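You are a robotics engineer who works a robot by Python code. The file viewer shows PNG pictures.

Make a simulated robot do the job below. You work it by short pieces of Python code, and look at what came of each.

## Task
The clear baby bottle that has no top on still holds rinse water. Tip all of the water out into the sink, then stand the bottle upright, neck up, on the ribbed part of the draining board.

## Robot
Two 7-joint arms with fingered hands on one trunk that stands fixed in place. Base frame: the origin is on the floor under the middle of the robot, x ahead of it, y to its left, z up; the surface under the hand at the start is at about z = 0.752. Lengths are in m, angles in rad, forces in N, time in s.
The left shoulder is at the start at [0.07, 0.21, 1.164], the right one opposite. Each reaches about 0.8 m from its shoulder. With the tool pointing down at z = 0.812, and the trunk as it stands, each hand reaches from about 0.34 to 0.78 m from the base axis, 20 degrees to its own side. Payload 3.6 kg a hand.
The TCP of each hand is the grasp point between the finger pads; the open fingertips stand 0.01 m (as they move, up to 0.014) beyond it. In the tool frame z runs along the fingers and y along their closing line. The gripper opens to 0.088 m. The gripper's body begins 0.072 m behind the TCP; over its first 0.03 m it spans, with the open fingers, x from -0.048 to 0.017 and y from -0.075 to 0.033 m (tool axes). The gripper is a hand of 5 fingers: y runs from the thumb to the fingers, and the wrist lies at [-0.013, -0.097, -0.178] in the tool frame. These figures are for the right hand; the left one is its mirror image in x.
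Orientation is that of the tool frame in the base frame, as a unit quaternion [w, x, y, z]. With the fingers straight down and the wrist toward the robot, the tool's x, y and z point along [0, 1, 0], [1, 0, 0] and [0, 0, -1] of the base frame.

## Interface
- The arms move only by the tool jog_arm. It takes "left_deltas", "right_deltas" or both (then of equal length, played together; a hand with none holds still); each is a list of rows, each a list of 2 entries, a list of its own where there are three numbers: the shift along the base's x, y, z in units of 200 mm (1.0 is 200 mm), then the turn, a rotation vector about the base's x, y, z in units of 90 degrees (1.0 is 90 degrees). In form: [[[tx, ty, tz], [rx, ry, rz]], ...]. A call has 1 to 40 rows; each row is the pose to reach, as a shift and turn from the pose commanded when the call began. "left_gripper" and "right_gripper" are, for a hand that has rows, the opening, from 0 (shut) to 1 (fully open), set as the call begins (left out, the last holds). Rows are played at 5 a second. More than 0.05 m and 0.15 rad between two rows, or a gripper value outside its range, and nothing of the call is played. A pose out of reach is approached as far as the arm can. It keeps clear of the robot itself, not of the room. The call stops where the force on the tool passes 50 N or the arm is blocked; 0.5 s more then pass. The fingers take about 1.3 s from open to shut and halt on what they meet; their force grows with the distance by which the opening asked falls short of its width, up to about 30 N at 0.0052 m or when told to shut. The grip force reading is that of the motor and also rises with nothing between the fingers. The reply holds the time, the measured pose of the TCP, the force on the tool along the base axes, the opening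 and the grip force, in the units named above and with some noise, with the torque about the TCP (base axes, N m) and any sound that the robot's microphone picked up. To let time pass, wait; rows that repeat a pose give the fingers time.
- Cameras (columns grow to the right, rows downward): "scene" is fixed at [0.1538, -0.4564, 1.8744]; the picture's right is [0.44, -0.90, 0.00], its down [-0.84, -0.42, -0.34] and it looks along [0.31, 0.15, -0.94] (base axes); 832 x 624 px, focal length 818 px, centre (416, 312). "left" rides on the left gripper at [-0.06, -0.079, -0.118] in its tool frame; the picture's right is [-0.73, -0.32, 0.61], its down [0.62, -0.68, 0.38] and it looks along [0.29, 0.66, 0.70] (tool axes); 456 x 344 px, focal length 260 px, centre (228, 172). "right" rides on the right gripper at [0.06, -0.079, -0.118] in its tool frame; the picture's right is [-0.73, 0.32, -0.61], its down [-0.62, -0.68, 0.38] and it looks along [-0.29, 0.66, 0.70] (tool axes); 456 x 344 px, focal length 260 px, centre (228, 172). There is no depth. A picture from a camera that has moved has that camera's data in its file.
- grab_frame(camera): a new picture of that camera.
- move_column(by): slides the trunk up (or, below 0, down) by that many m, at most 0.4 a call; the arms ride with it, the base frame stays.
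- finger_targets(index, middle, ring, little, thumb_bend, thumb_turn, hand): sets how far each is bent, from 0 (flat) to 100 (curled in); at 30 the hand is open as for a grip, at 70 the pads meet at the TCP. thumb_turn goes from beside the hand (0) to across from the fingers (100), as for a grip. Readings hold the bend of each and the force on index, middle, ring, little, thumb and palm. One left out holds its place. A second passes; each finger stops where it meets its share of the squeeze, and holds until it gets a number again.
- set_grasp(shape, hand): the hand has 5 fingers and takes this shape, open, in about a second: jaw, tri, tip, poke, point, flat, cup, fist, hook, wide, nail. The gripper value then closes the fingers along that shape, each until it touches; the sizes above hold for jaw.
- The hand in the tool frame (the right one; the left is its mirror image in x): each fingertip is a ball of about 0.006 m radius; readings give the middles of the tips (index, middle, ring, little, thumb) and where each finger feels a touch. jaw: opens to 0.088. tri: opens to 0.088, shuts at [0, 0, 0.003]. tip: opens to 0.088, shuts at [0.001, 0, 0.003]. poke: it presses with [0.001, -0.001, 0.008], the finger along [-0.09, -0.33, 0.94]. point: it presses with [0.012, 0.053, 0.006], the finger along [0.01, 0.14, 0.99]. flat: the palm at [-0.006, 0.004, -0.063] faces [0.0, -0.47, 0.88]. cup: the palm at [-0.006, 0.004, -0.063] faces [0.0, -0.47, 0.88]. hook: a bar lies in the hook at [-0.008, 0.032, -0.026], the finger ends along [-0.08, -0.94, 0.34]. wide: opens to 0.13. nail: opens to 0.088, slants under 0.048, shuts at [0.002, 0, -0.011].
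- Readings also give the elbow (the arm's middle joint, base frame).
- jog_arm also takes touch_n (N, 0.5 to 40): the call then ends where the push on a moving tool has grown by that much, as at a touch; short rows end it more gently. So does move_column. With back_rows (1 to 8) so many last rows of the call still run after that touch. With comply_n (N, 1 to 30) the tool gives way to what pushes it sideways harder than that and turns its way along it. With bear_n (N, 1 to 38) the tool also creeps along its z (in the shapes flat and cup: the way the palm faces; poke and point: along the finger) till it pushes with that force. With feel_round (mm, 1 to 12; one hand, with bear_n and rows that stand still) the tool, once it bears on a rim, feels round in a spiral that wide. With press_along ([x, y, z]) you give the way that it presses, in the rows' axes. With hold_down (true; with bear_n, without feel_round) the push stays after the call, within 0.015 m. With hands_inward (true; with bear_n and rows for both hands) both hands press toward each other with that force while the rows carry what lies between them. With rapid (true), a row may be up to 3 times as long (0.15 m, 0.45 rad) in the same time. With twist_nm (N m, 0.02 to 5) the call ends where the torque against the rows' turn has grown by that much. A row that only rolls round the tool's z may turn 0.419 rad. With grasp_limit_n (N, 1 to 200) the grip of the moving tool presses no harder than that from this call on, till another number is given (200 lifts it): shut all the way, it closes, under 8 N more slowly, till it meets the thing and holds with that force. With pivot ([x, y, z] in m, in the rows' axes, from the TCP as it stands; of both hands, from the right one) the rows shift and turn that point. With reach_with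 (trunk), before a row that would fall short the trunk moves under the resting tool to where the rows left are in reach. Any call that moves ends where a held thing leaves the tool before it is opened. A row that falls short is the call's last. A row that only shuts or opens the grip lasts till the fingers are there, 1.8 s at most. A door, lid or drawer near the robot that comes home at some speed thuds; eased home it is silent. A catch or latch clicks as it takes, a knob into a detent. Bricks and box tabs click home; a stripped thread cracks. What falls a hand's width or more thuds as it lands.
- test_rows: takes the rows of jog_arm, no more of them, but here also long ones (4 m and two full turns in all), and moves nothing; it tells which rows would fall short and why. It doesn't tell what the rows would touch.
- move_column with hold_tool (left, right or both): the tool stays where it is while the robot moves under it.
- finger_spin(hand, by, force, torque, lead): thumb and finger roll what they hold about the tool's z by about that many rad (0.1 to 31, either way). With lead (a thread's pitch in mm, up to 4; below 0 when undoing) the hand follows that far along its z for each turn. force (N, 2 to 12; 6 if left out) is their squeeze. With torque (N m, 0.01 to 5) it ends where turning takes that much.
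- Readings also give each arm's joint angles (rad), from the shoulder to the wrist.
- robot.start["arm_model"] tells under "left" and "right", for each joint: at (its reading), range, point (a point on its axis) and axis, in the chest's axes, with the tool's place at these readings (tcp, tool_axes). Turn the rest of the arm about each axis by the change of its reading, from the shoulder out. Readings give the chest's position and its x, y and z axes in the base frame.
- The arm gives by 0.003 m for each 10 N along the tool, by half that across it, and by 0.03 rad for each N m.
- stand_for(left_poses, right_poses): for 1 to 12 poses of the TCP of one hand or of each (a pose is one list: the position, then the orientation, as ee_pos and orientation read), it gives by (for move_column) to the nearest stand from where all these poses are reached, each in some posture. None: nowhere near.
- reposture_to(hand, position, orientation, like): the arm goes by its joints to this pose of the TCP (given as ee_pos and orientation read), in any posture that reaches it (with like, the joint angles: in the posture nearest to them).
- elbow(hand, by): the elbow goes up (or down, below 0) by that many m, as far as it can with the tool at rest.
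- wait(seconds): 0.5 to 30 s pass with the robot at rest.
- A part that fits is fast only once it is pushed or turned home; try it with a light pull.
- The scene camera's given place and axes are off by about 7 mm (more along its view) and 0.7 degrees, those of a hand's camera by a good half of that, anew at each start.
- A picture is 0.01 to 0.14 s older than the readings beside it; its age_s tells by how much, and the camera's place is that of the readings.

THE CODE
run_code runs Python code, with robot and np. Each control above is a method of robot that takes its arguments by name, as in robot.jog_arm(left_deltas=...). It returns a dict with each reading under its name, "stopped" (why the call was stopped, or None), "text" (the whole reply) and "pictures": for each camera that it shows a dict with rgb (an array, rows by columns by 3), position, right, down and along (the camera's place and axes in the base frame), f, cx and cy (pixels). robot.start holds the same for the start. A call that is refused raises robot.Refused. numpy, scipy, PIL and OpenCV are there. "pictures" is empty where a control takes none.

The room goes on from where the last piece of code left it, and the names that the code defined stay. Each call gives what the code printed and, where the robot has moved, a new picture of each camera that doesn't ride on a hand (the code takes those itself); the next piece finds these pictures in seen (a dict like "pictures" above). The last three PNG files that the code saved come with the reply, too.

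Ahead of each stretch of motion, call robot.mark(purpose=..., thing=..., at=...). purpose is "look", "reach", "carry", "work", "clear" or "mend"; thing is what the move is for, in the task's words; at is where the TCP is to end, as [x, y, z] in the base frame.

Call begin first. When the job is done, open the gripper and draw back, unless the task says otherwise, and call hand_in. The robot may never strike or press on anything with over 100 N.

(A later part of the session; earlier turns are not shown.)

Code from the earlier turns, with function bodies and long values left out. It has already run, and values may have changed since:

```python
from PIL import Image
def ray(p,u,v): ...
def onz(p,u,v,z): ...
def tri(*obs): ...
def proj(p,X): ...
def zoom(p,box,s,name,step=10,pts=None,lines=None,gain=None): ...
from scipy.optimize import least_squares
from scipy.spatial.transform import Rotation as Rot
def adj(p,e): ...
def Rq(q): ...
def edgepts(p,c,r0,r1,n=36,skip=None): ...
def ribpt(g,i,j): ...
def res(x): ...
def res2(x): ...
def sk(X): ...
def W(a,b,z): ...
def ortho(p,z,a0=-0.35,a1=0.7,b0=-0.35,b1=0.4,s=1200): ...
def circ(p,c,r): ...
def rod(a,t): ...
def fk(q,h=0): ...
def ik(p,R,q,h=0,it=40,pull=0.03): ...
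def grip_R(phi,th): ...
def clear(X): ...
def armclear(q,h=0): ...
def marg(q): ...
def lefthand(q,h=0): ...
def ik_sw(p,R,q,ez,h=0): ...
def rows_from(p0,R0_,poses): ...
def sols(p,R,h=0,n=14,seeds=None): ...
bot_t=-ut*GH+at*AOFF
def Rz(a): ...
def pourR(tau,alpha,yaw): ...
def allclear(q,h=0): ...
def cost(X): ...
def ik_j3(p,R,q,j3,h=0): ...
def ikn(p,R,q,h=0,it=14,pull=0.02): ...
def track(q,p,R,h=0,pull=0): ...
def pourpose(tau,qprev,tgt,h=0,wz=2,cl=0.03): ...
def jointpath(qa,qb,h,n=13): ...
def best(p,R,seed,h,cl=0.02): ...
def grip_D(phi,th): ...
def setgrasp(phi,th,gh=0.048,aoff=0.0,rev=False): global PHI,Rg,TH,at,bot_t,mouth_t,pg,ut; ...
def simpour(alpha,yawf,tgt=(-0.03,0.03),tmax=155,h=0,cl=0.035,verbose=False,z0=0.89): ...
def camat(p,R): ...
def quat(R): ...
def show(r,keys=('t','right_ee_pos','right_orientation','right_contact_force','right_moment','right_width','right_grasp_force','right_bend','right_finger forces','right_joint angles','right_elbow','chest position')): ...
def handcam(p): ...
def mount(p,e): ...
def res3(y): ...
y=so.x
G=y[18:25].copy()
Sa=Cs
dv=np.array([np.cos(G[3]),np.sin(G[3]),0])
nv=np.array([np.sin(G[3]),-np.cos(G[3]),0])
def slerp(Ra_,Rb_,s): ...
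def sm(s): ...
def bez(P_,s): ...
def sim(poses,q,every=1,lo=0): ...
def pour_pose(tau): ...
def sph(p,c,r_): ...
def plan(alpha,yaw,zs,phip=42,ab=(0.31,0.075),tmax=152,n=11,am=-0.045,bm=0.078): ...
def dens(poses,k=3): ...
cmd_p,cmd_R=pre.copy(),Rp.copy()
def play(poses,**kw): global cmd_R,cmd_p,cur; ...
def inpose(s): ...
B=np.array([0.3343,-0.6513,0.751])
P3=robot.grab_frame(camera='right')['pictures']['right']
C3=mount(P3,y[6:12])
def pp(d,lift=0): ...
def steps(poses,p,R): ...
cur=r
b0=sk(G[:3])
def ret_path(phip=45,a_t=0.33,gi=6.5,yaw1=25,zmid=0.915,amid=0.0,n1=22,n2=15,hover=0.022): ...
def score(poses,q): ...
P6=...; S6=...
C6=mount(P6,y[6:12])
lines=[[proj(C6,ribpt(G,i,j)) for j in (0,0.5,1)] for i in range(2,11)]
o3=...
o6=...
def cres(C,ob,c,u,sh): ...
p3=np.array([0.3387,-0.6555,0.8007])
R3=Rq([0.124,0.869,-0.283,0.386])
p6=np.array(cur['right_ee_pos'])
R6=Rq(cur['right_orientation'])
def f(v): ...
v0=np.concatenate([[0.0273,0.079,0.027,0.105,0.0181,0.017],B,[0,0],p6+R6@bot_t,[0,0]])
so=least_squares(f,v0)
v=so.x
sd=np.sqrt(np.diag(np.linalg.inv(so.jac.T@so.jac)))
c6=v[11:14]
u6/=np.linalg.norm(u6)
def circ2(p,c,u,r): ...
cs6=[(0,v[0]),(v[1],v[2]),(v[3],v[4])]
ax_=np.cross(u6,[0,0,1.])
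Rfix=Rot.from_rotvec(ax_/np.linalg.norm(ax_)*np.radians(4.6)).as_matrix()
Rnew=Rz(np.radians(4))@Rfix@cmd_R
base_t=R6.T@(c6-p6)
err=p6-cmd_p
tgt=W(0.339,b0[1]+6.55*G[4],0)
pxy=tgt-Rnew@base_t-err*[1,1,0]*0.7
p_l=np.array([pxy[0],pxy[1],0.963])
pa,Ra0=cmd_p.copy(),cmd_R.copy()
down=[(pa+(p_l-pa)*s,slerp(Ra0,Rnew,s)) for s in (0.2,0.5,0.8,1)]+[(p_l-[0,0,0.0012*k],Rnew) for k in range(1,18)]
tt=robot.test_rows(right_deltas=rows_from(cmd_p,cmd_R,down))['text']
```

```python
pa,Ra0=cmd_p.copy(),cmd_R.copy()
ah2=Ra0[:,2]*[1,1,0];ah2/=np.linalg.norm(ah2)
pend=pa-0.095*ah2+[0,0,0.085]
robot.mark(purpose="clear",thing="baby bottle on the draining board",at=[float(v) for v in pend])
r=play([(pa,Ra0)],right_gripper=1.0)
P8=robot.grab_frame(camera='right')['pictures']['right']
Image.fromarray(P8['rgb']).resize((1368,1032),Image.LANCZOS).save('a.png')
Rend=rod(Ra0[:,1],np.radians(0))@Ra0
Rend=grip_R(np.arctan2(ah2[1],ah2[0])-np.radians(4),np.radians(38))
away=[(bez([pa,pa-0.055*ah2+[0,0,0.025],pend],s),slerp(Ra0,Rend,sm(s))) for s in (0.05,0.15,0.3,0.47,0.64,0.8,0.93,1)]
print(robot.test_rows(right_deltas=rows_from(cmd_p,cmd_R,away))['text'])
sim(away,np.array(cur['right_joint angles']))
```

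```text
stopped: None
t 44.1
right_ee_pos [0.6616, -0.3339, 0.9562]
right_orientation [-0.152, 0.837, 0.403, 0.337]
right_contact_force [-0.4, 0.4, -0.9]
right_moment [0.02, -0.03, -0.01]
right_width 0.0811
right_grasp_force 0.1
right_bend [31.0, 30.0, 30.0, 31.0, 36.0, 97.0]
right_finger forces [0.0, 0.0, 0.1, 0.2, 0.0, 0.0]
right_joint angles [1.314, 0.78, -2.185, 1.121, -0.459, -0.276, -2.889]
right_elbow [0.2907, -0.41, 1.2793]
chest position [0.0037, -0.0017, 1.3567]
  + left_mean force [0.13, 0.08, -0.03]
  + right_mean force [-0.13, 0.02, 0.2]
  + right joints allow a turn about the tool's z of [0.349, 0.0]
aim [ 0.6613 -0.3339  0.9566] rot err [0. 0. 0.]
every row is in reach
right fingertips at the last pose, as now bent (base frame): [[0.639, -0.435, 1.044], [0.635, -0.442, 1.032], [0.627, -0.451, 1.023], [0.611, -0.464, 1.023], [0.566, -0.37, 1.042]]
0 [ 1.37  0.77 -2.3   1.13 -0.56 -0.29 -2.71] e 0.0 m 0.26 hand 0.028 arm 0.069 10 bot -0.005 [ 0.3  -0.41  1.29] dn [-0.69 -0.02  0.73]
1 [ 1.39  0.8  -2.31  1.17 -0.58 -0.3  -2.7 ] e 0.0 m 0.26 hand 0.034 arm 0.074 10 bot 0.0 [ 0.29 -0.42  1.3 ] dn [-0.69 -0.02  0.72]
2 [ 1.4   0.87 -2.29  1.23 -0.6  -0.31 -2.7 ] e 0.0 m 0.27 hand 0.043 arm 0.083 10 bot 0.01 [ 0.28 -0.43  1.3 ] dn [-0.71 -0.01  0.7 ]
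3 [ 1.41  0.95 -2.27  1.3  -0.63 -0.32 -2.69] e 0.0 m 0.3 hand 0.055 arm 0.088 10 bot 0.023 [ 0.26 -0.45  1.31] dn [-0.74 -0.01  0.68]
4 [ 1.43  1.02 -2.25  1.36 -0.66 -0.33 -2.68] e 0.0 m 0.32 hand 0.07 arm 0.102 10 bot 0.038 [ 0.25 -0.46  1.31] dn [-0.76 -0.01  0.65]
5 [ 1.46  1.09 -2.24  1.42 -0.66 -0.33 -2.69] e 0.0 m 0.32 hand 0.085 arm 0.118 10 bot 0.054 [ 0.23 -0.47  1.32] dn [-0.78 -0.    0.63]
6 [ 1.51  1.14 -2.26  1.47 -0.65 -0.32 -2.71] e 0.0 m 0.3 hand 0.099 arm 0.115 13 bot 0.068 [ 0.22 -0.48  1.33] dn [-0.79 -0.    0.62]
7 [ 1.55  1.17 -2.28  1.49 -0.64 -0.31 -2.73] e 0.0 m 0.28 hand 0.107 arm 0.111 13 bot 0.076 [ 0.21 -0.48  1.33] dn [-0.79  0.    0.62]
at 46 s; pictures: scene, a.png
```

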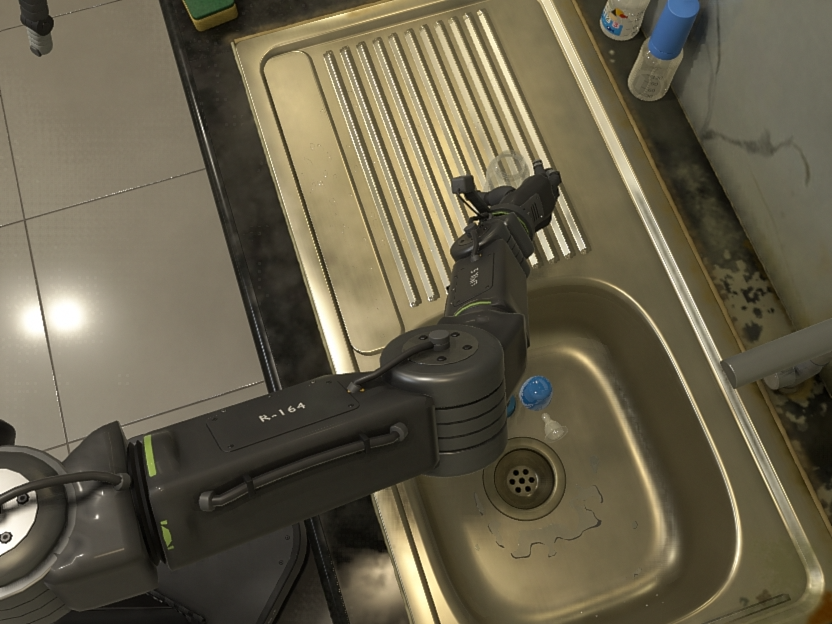

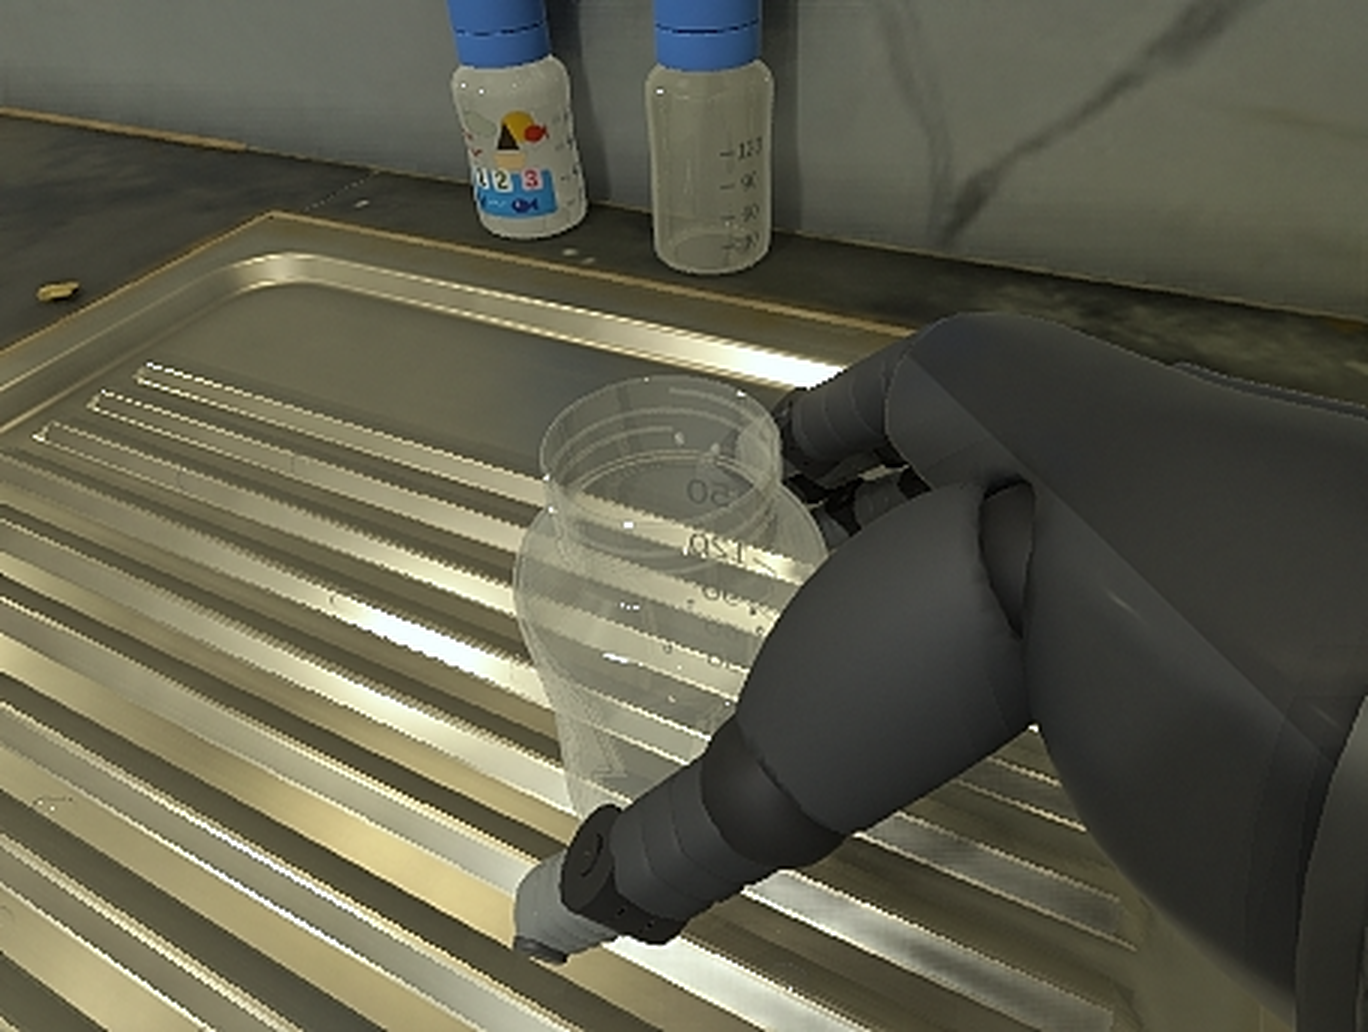

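```python
r=play(away)
P9=robot.grab_frame(camera='right')['pictures']['right'];C9=mount(P9,y[6:12])
Image.fromarray(P9['rgb']).resize((1368,1032),Image.LANCZOS).save('a.png')
cb=W(0.339,b0[1]+6.55*G[4],0.902);uv=proj(C9,cb+[0,0,0.05]).astype(int)
zoom(P9,(uv[0]-50,uv[1]-70,uv[0]+50,uv[1]+70),8,'b.png',gain=1,pts=[proj(C9,cb),proj(C9,cb+[0,0,0.105])])
S9=robot.grab_frame(camera='scene')['pictures']['scene']
zoom(S9,(440,110,600,260),6,'c.png',gain=1)
```

```text
stopped: None
t 49.7
right_ee_pos [0.6026, -0.4064, 1.0414]
right_orientation [-0.171, 0.827, 0.35, 0.405]
right_contact_force [-0.2, 0.2, 0.8]
right_moment [-0.03, 0.02, 0.0]
right_width 0.0811
right_grasp_force 0.1
right_bend [31.0, 30.0, 30.0, 31.0, 36.0, 97.0]
right_finger forces [0.0, 0.0, 0.1, 0.0, 0.0, 0.0]
right_joint angles [1.47, 1.185, -2.169, 1.497, -0.574, -0.295, -2.834]
right_elbow [0.2032, -0.4859, 1.3285]
chest position [0.0027, -0.0016, 1.359]
  + right joints allow a turn about the tool's z of [0.349, 0.0]
aim [ 0.6002 -0.4067  1.0416] rot err [ 0.002 -0.003 -0.002]
at 52 s; pictures: scene, a.png, b.png, c.png
```

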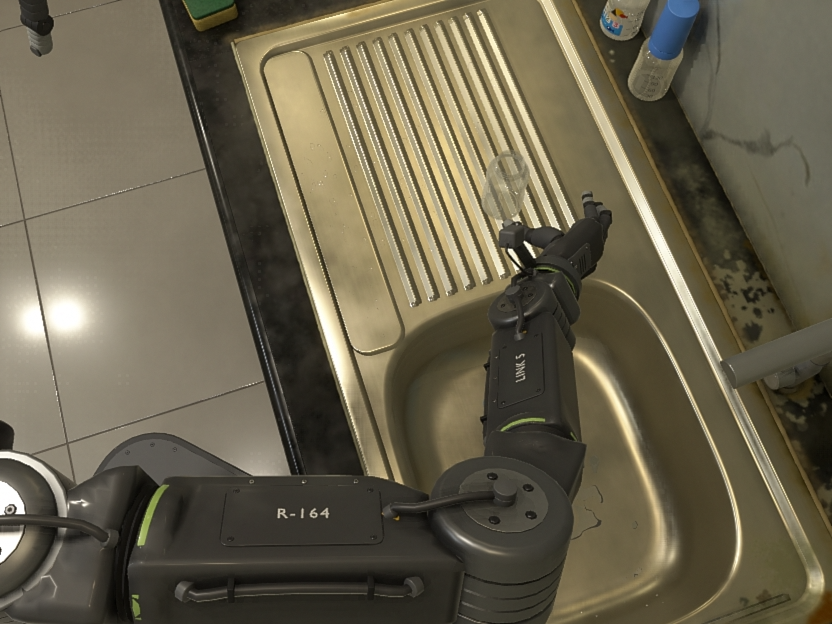

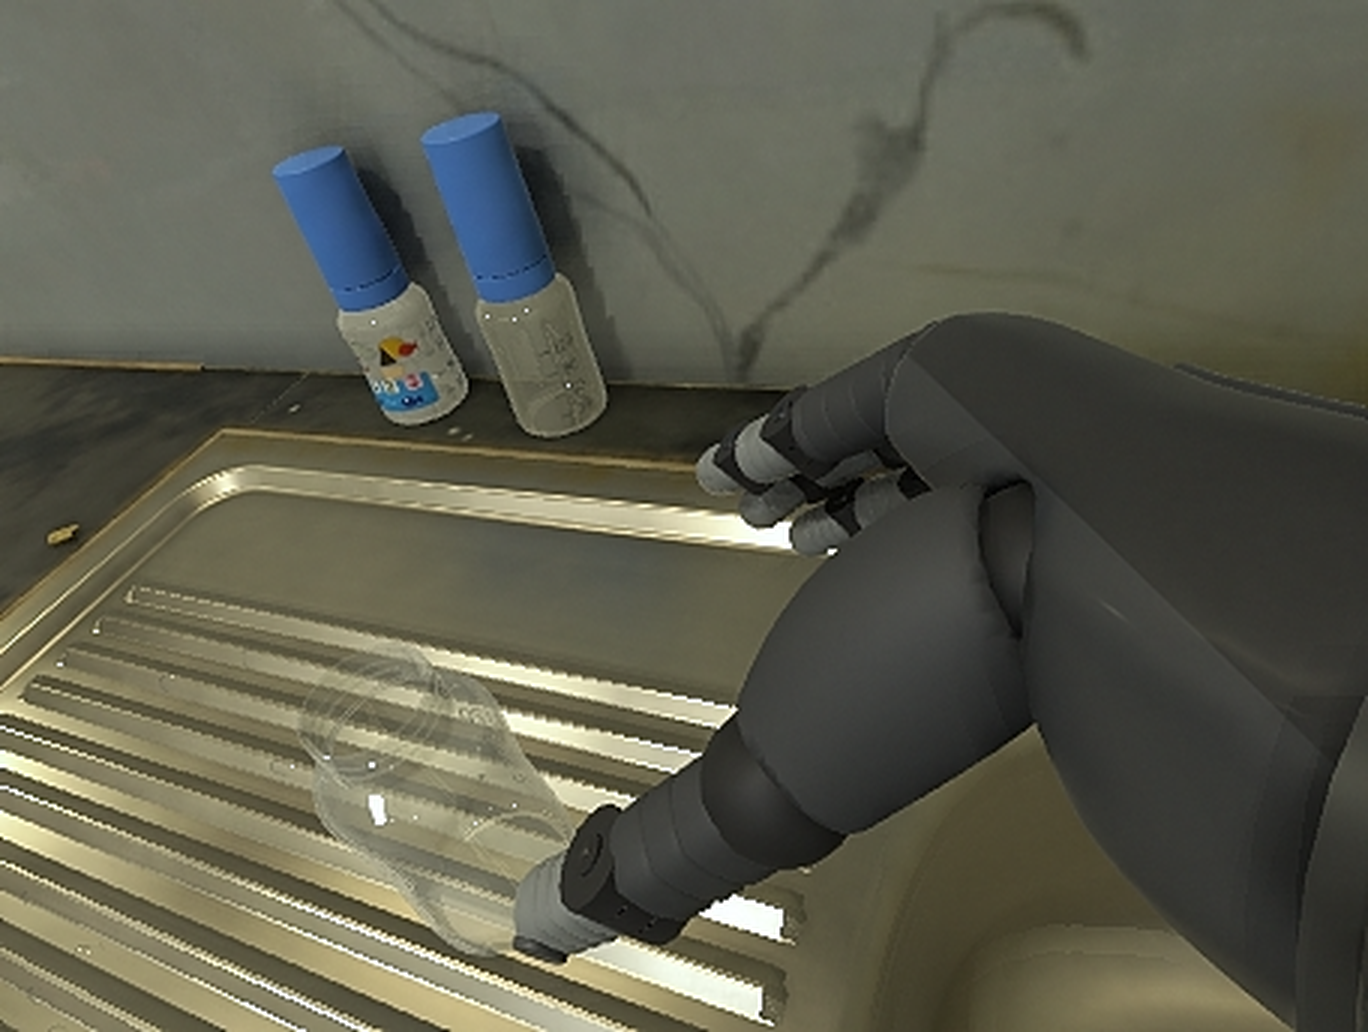

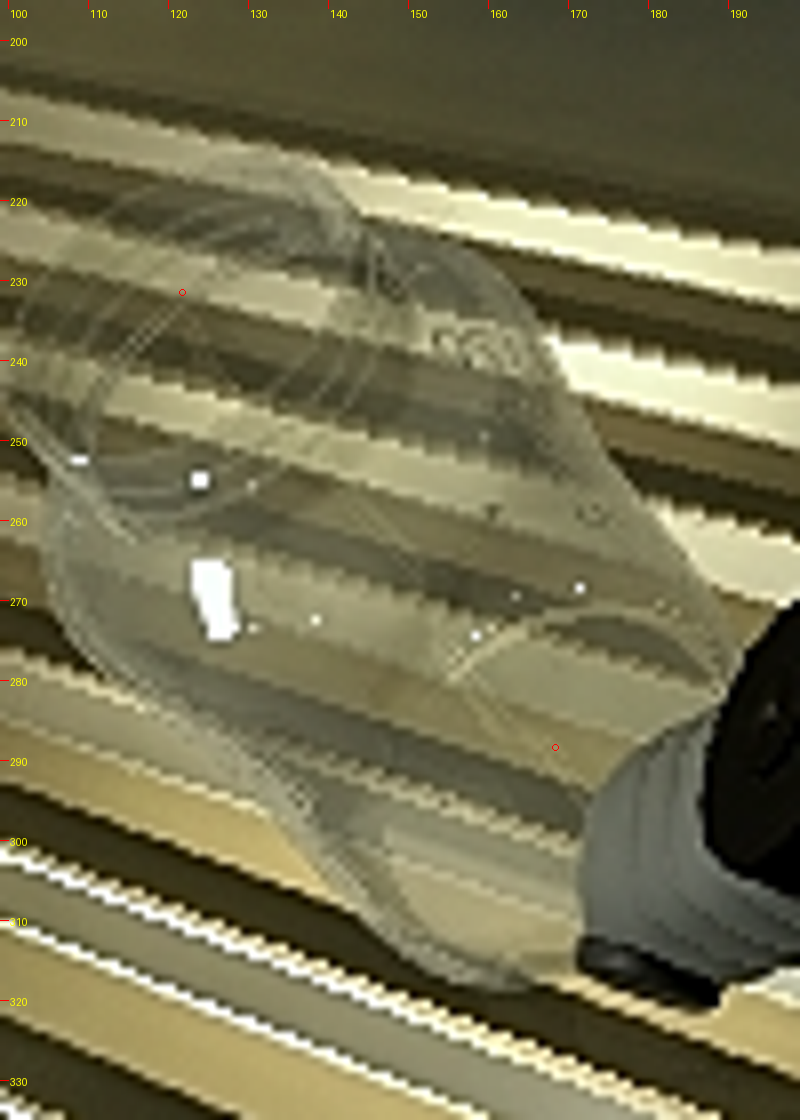

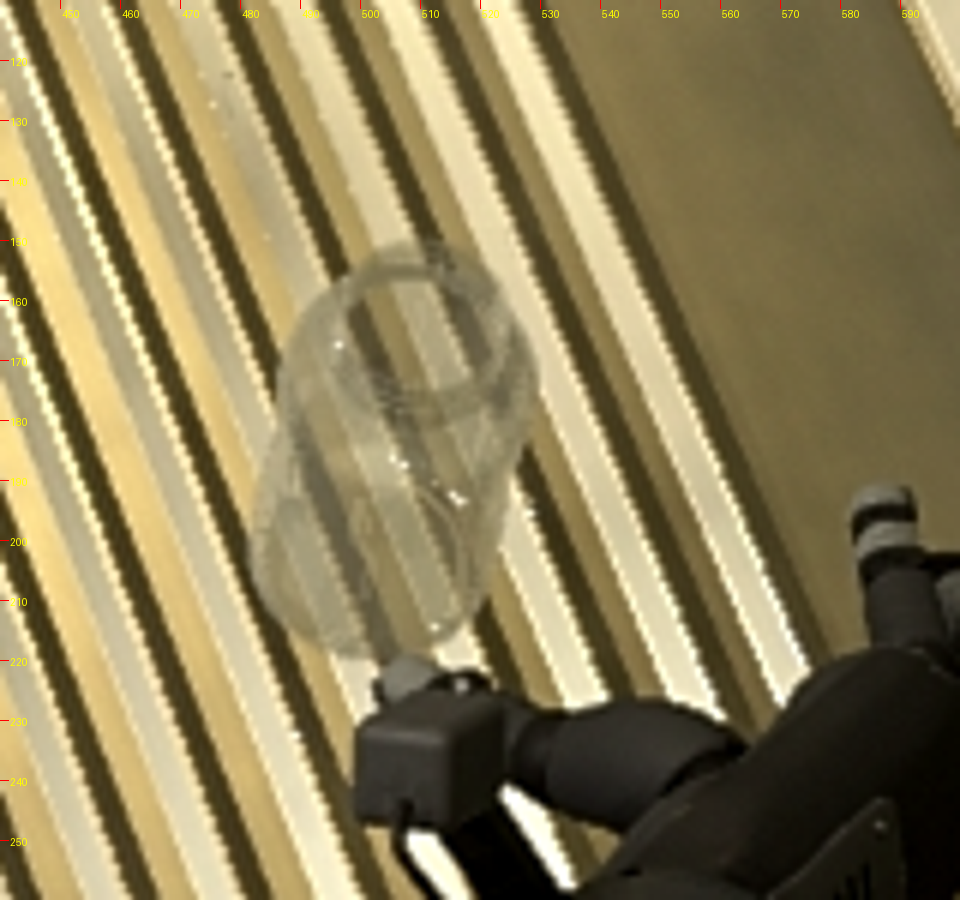

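```python
cb=W(0.339,b0[1]+6.45*G[4],0.903)
ims=[robot.grab_frame(camera='right')['pictures']['right'] for _ in range(4)]
Pm=dict(ims[-1]);Pm['rgb']=np.mean([i['rgb'] for i in ims],0).astype(np.uint8);Cm=mount(Pm,y[6:12])
zoom(Pm,(90,200,210,330),8,'a.png',gain=1,lines=[circ(Cm,cb,0.024),circ(Cm,cb+[0,0,0.079],0.0268),circ(Cm,cb+[0,0,0.104],0.0179)])
zoom(Pm,(90,200,210,330),8,'b.png',gain=1)
zoom(S9,(465,135,545,230),10,'c.png',gain=1,lines=[circ(Sa,cb,0.026),circ(Sa,cb+[0,0,0.104],0.0179)])
Rc=Rq(cur['right_orientation']);print([round(float(np.linalg.norm((np.array(cur['right_ee_pos'])+Rc@np.array(t)-cb)[:2])-0.028),3) for t in cur['right_fingertips']])
```

```text
[0.078, 0.085, 0.095, 0.113, 0.072]
at 54 s; pictures: a.png, b.png, c.png
```

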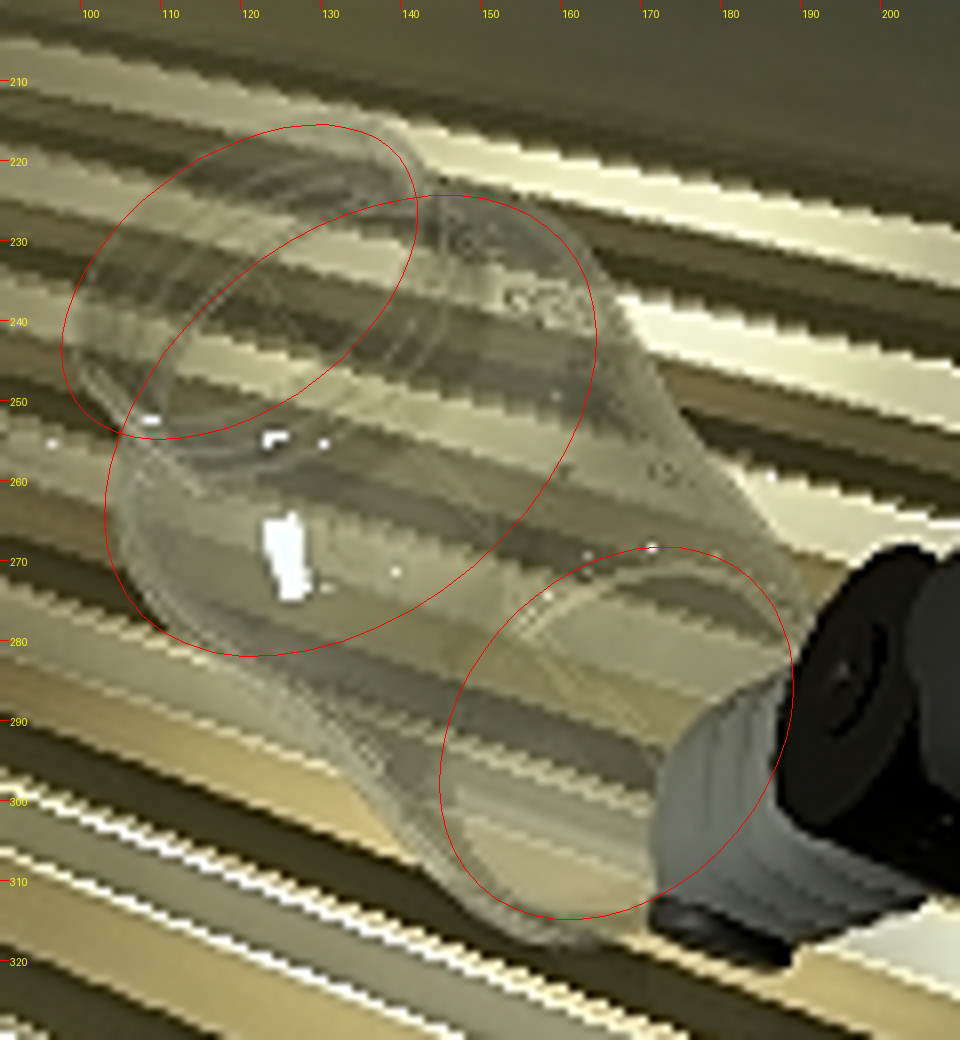

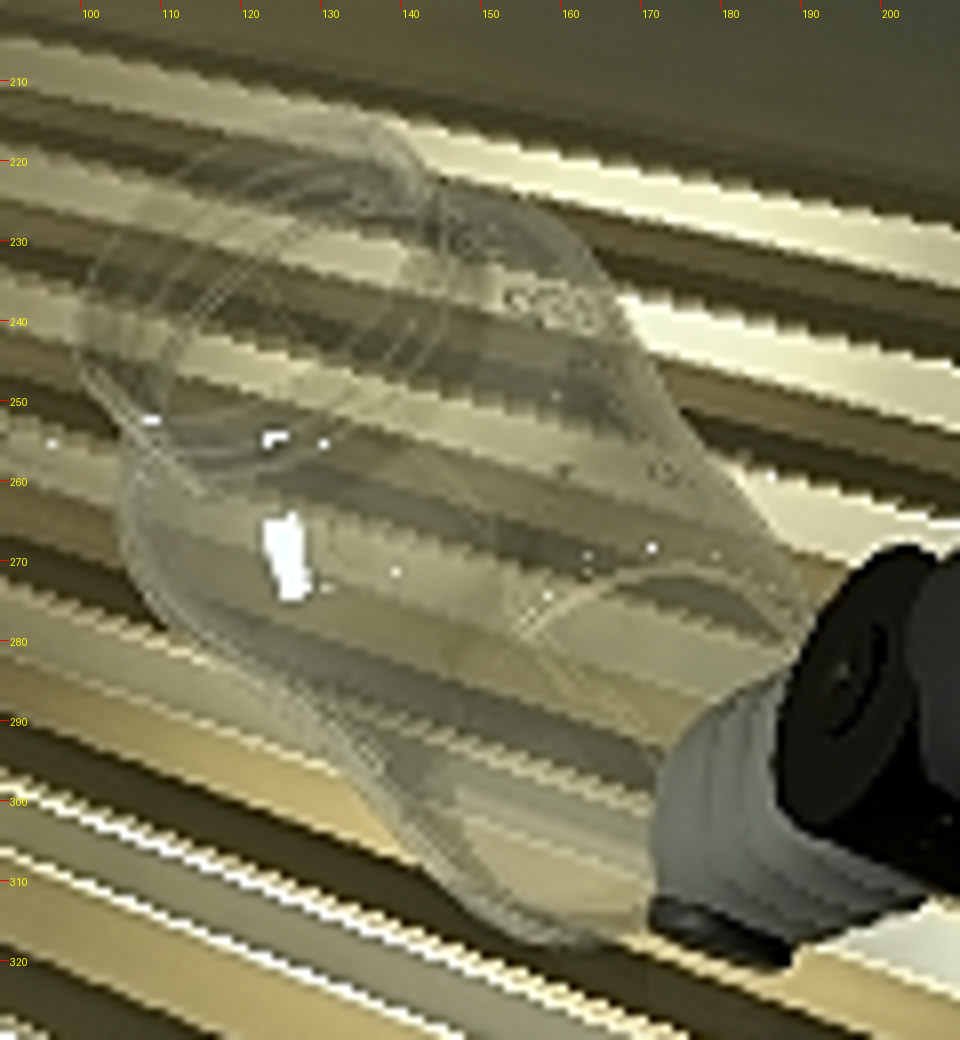

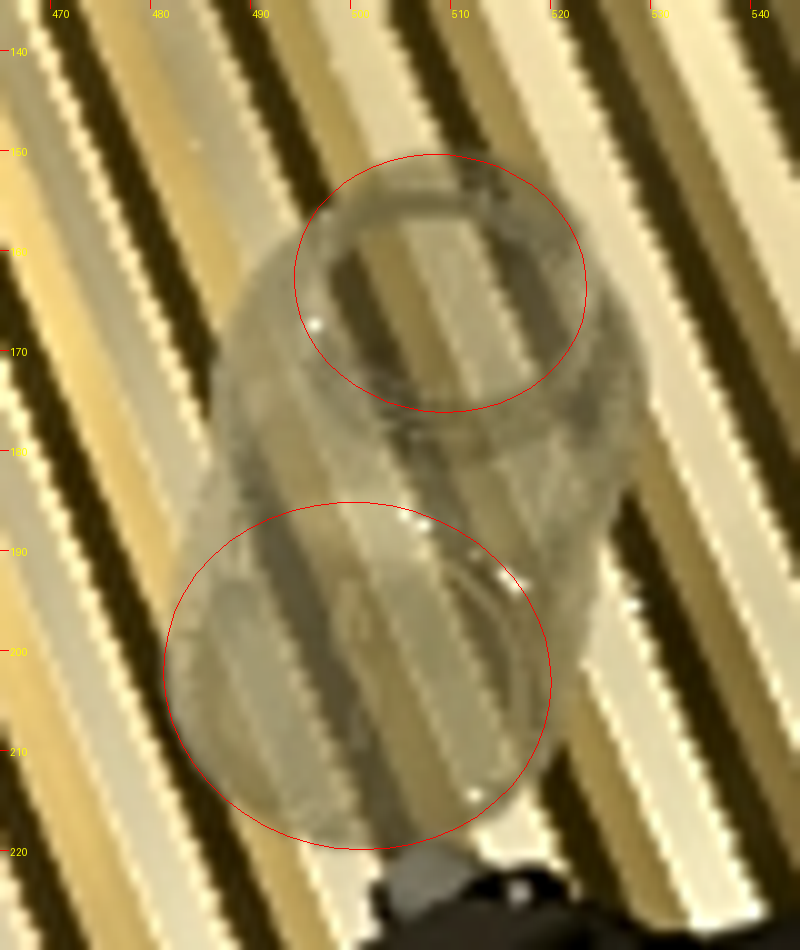

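Request:
hand_in()

```text
Handed in.
```

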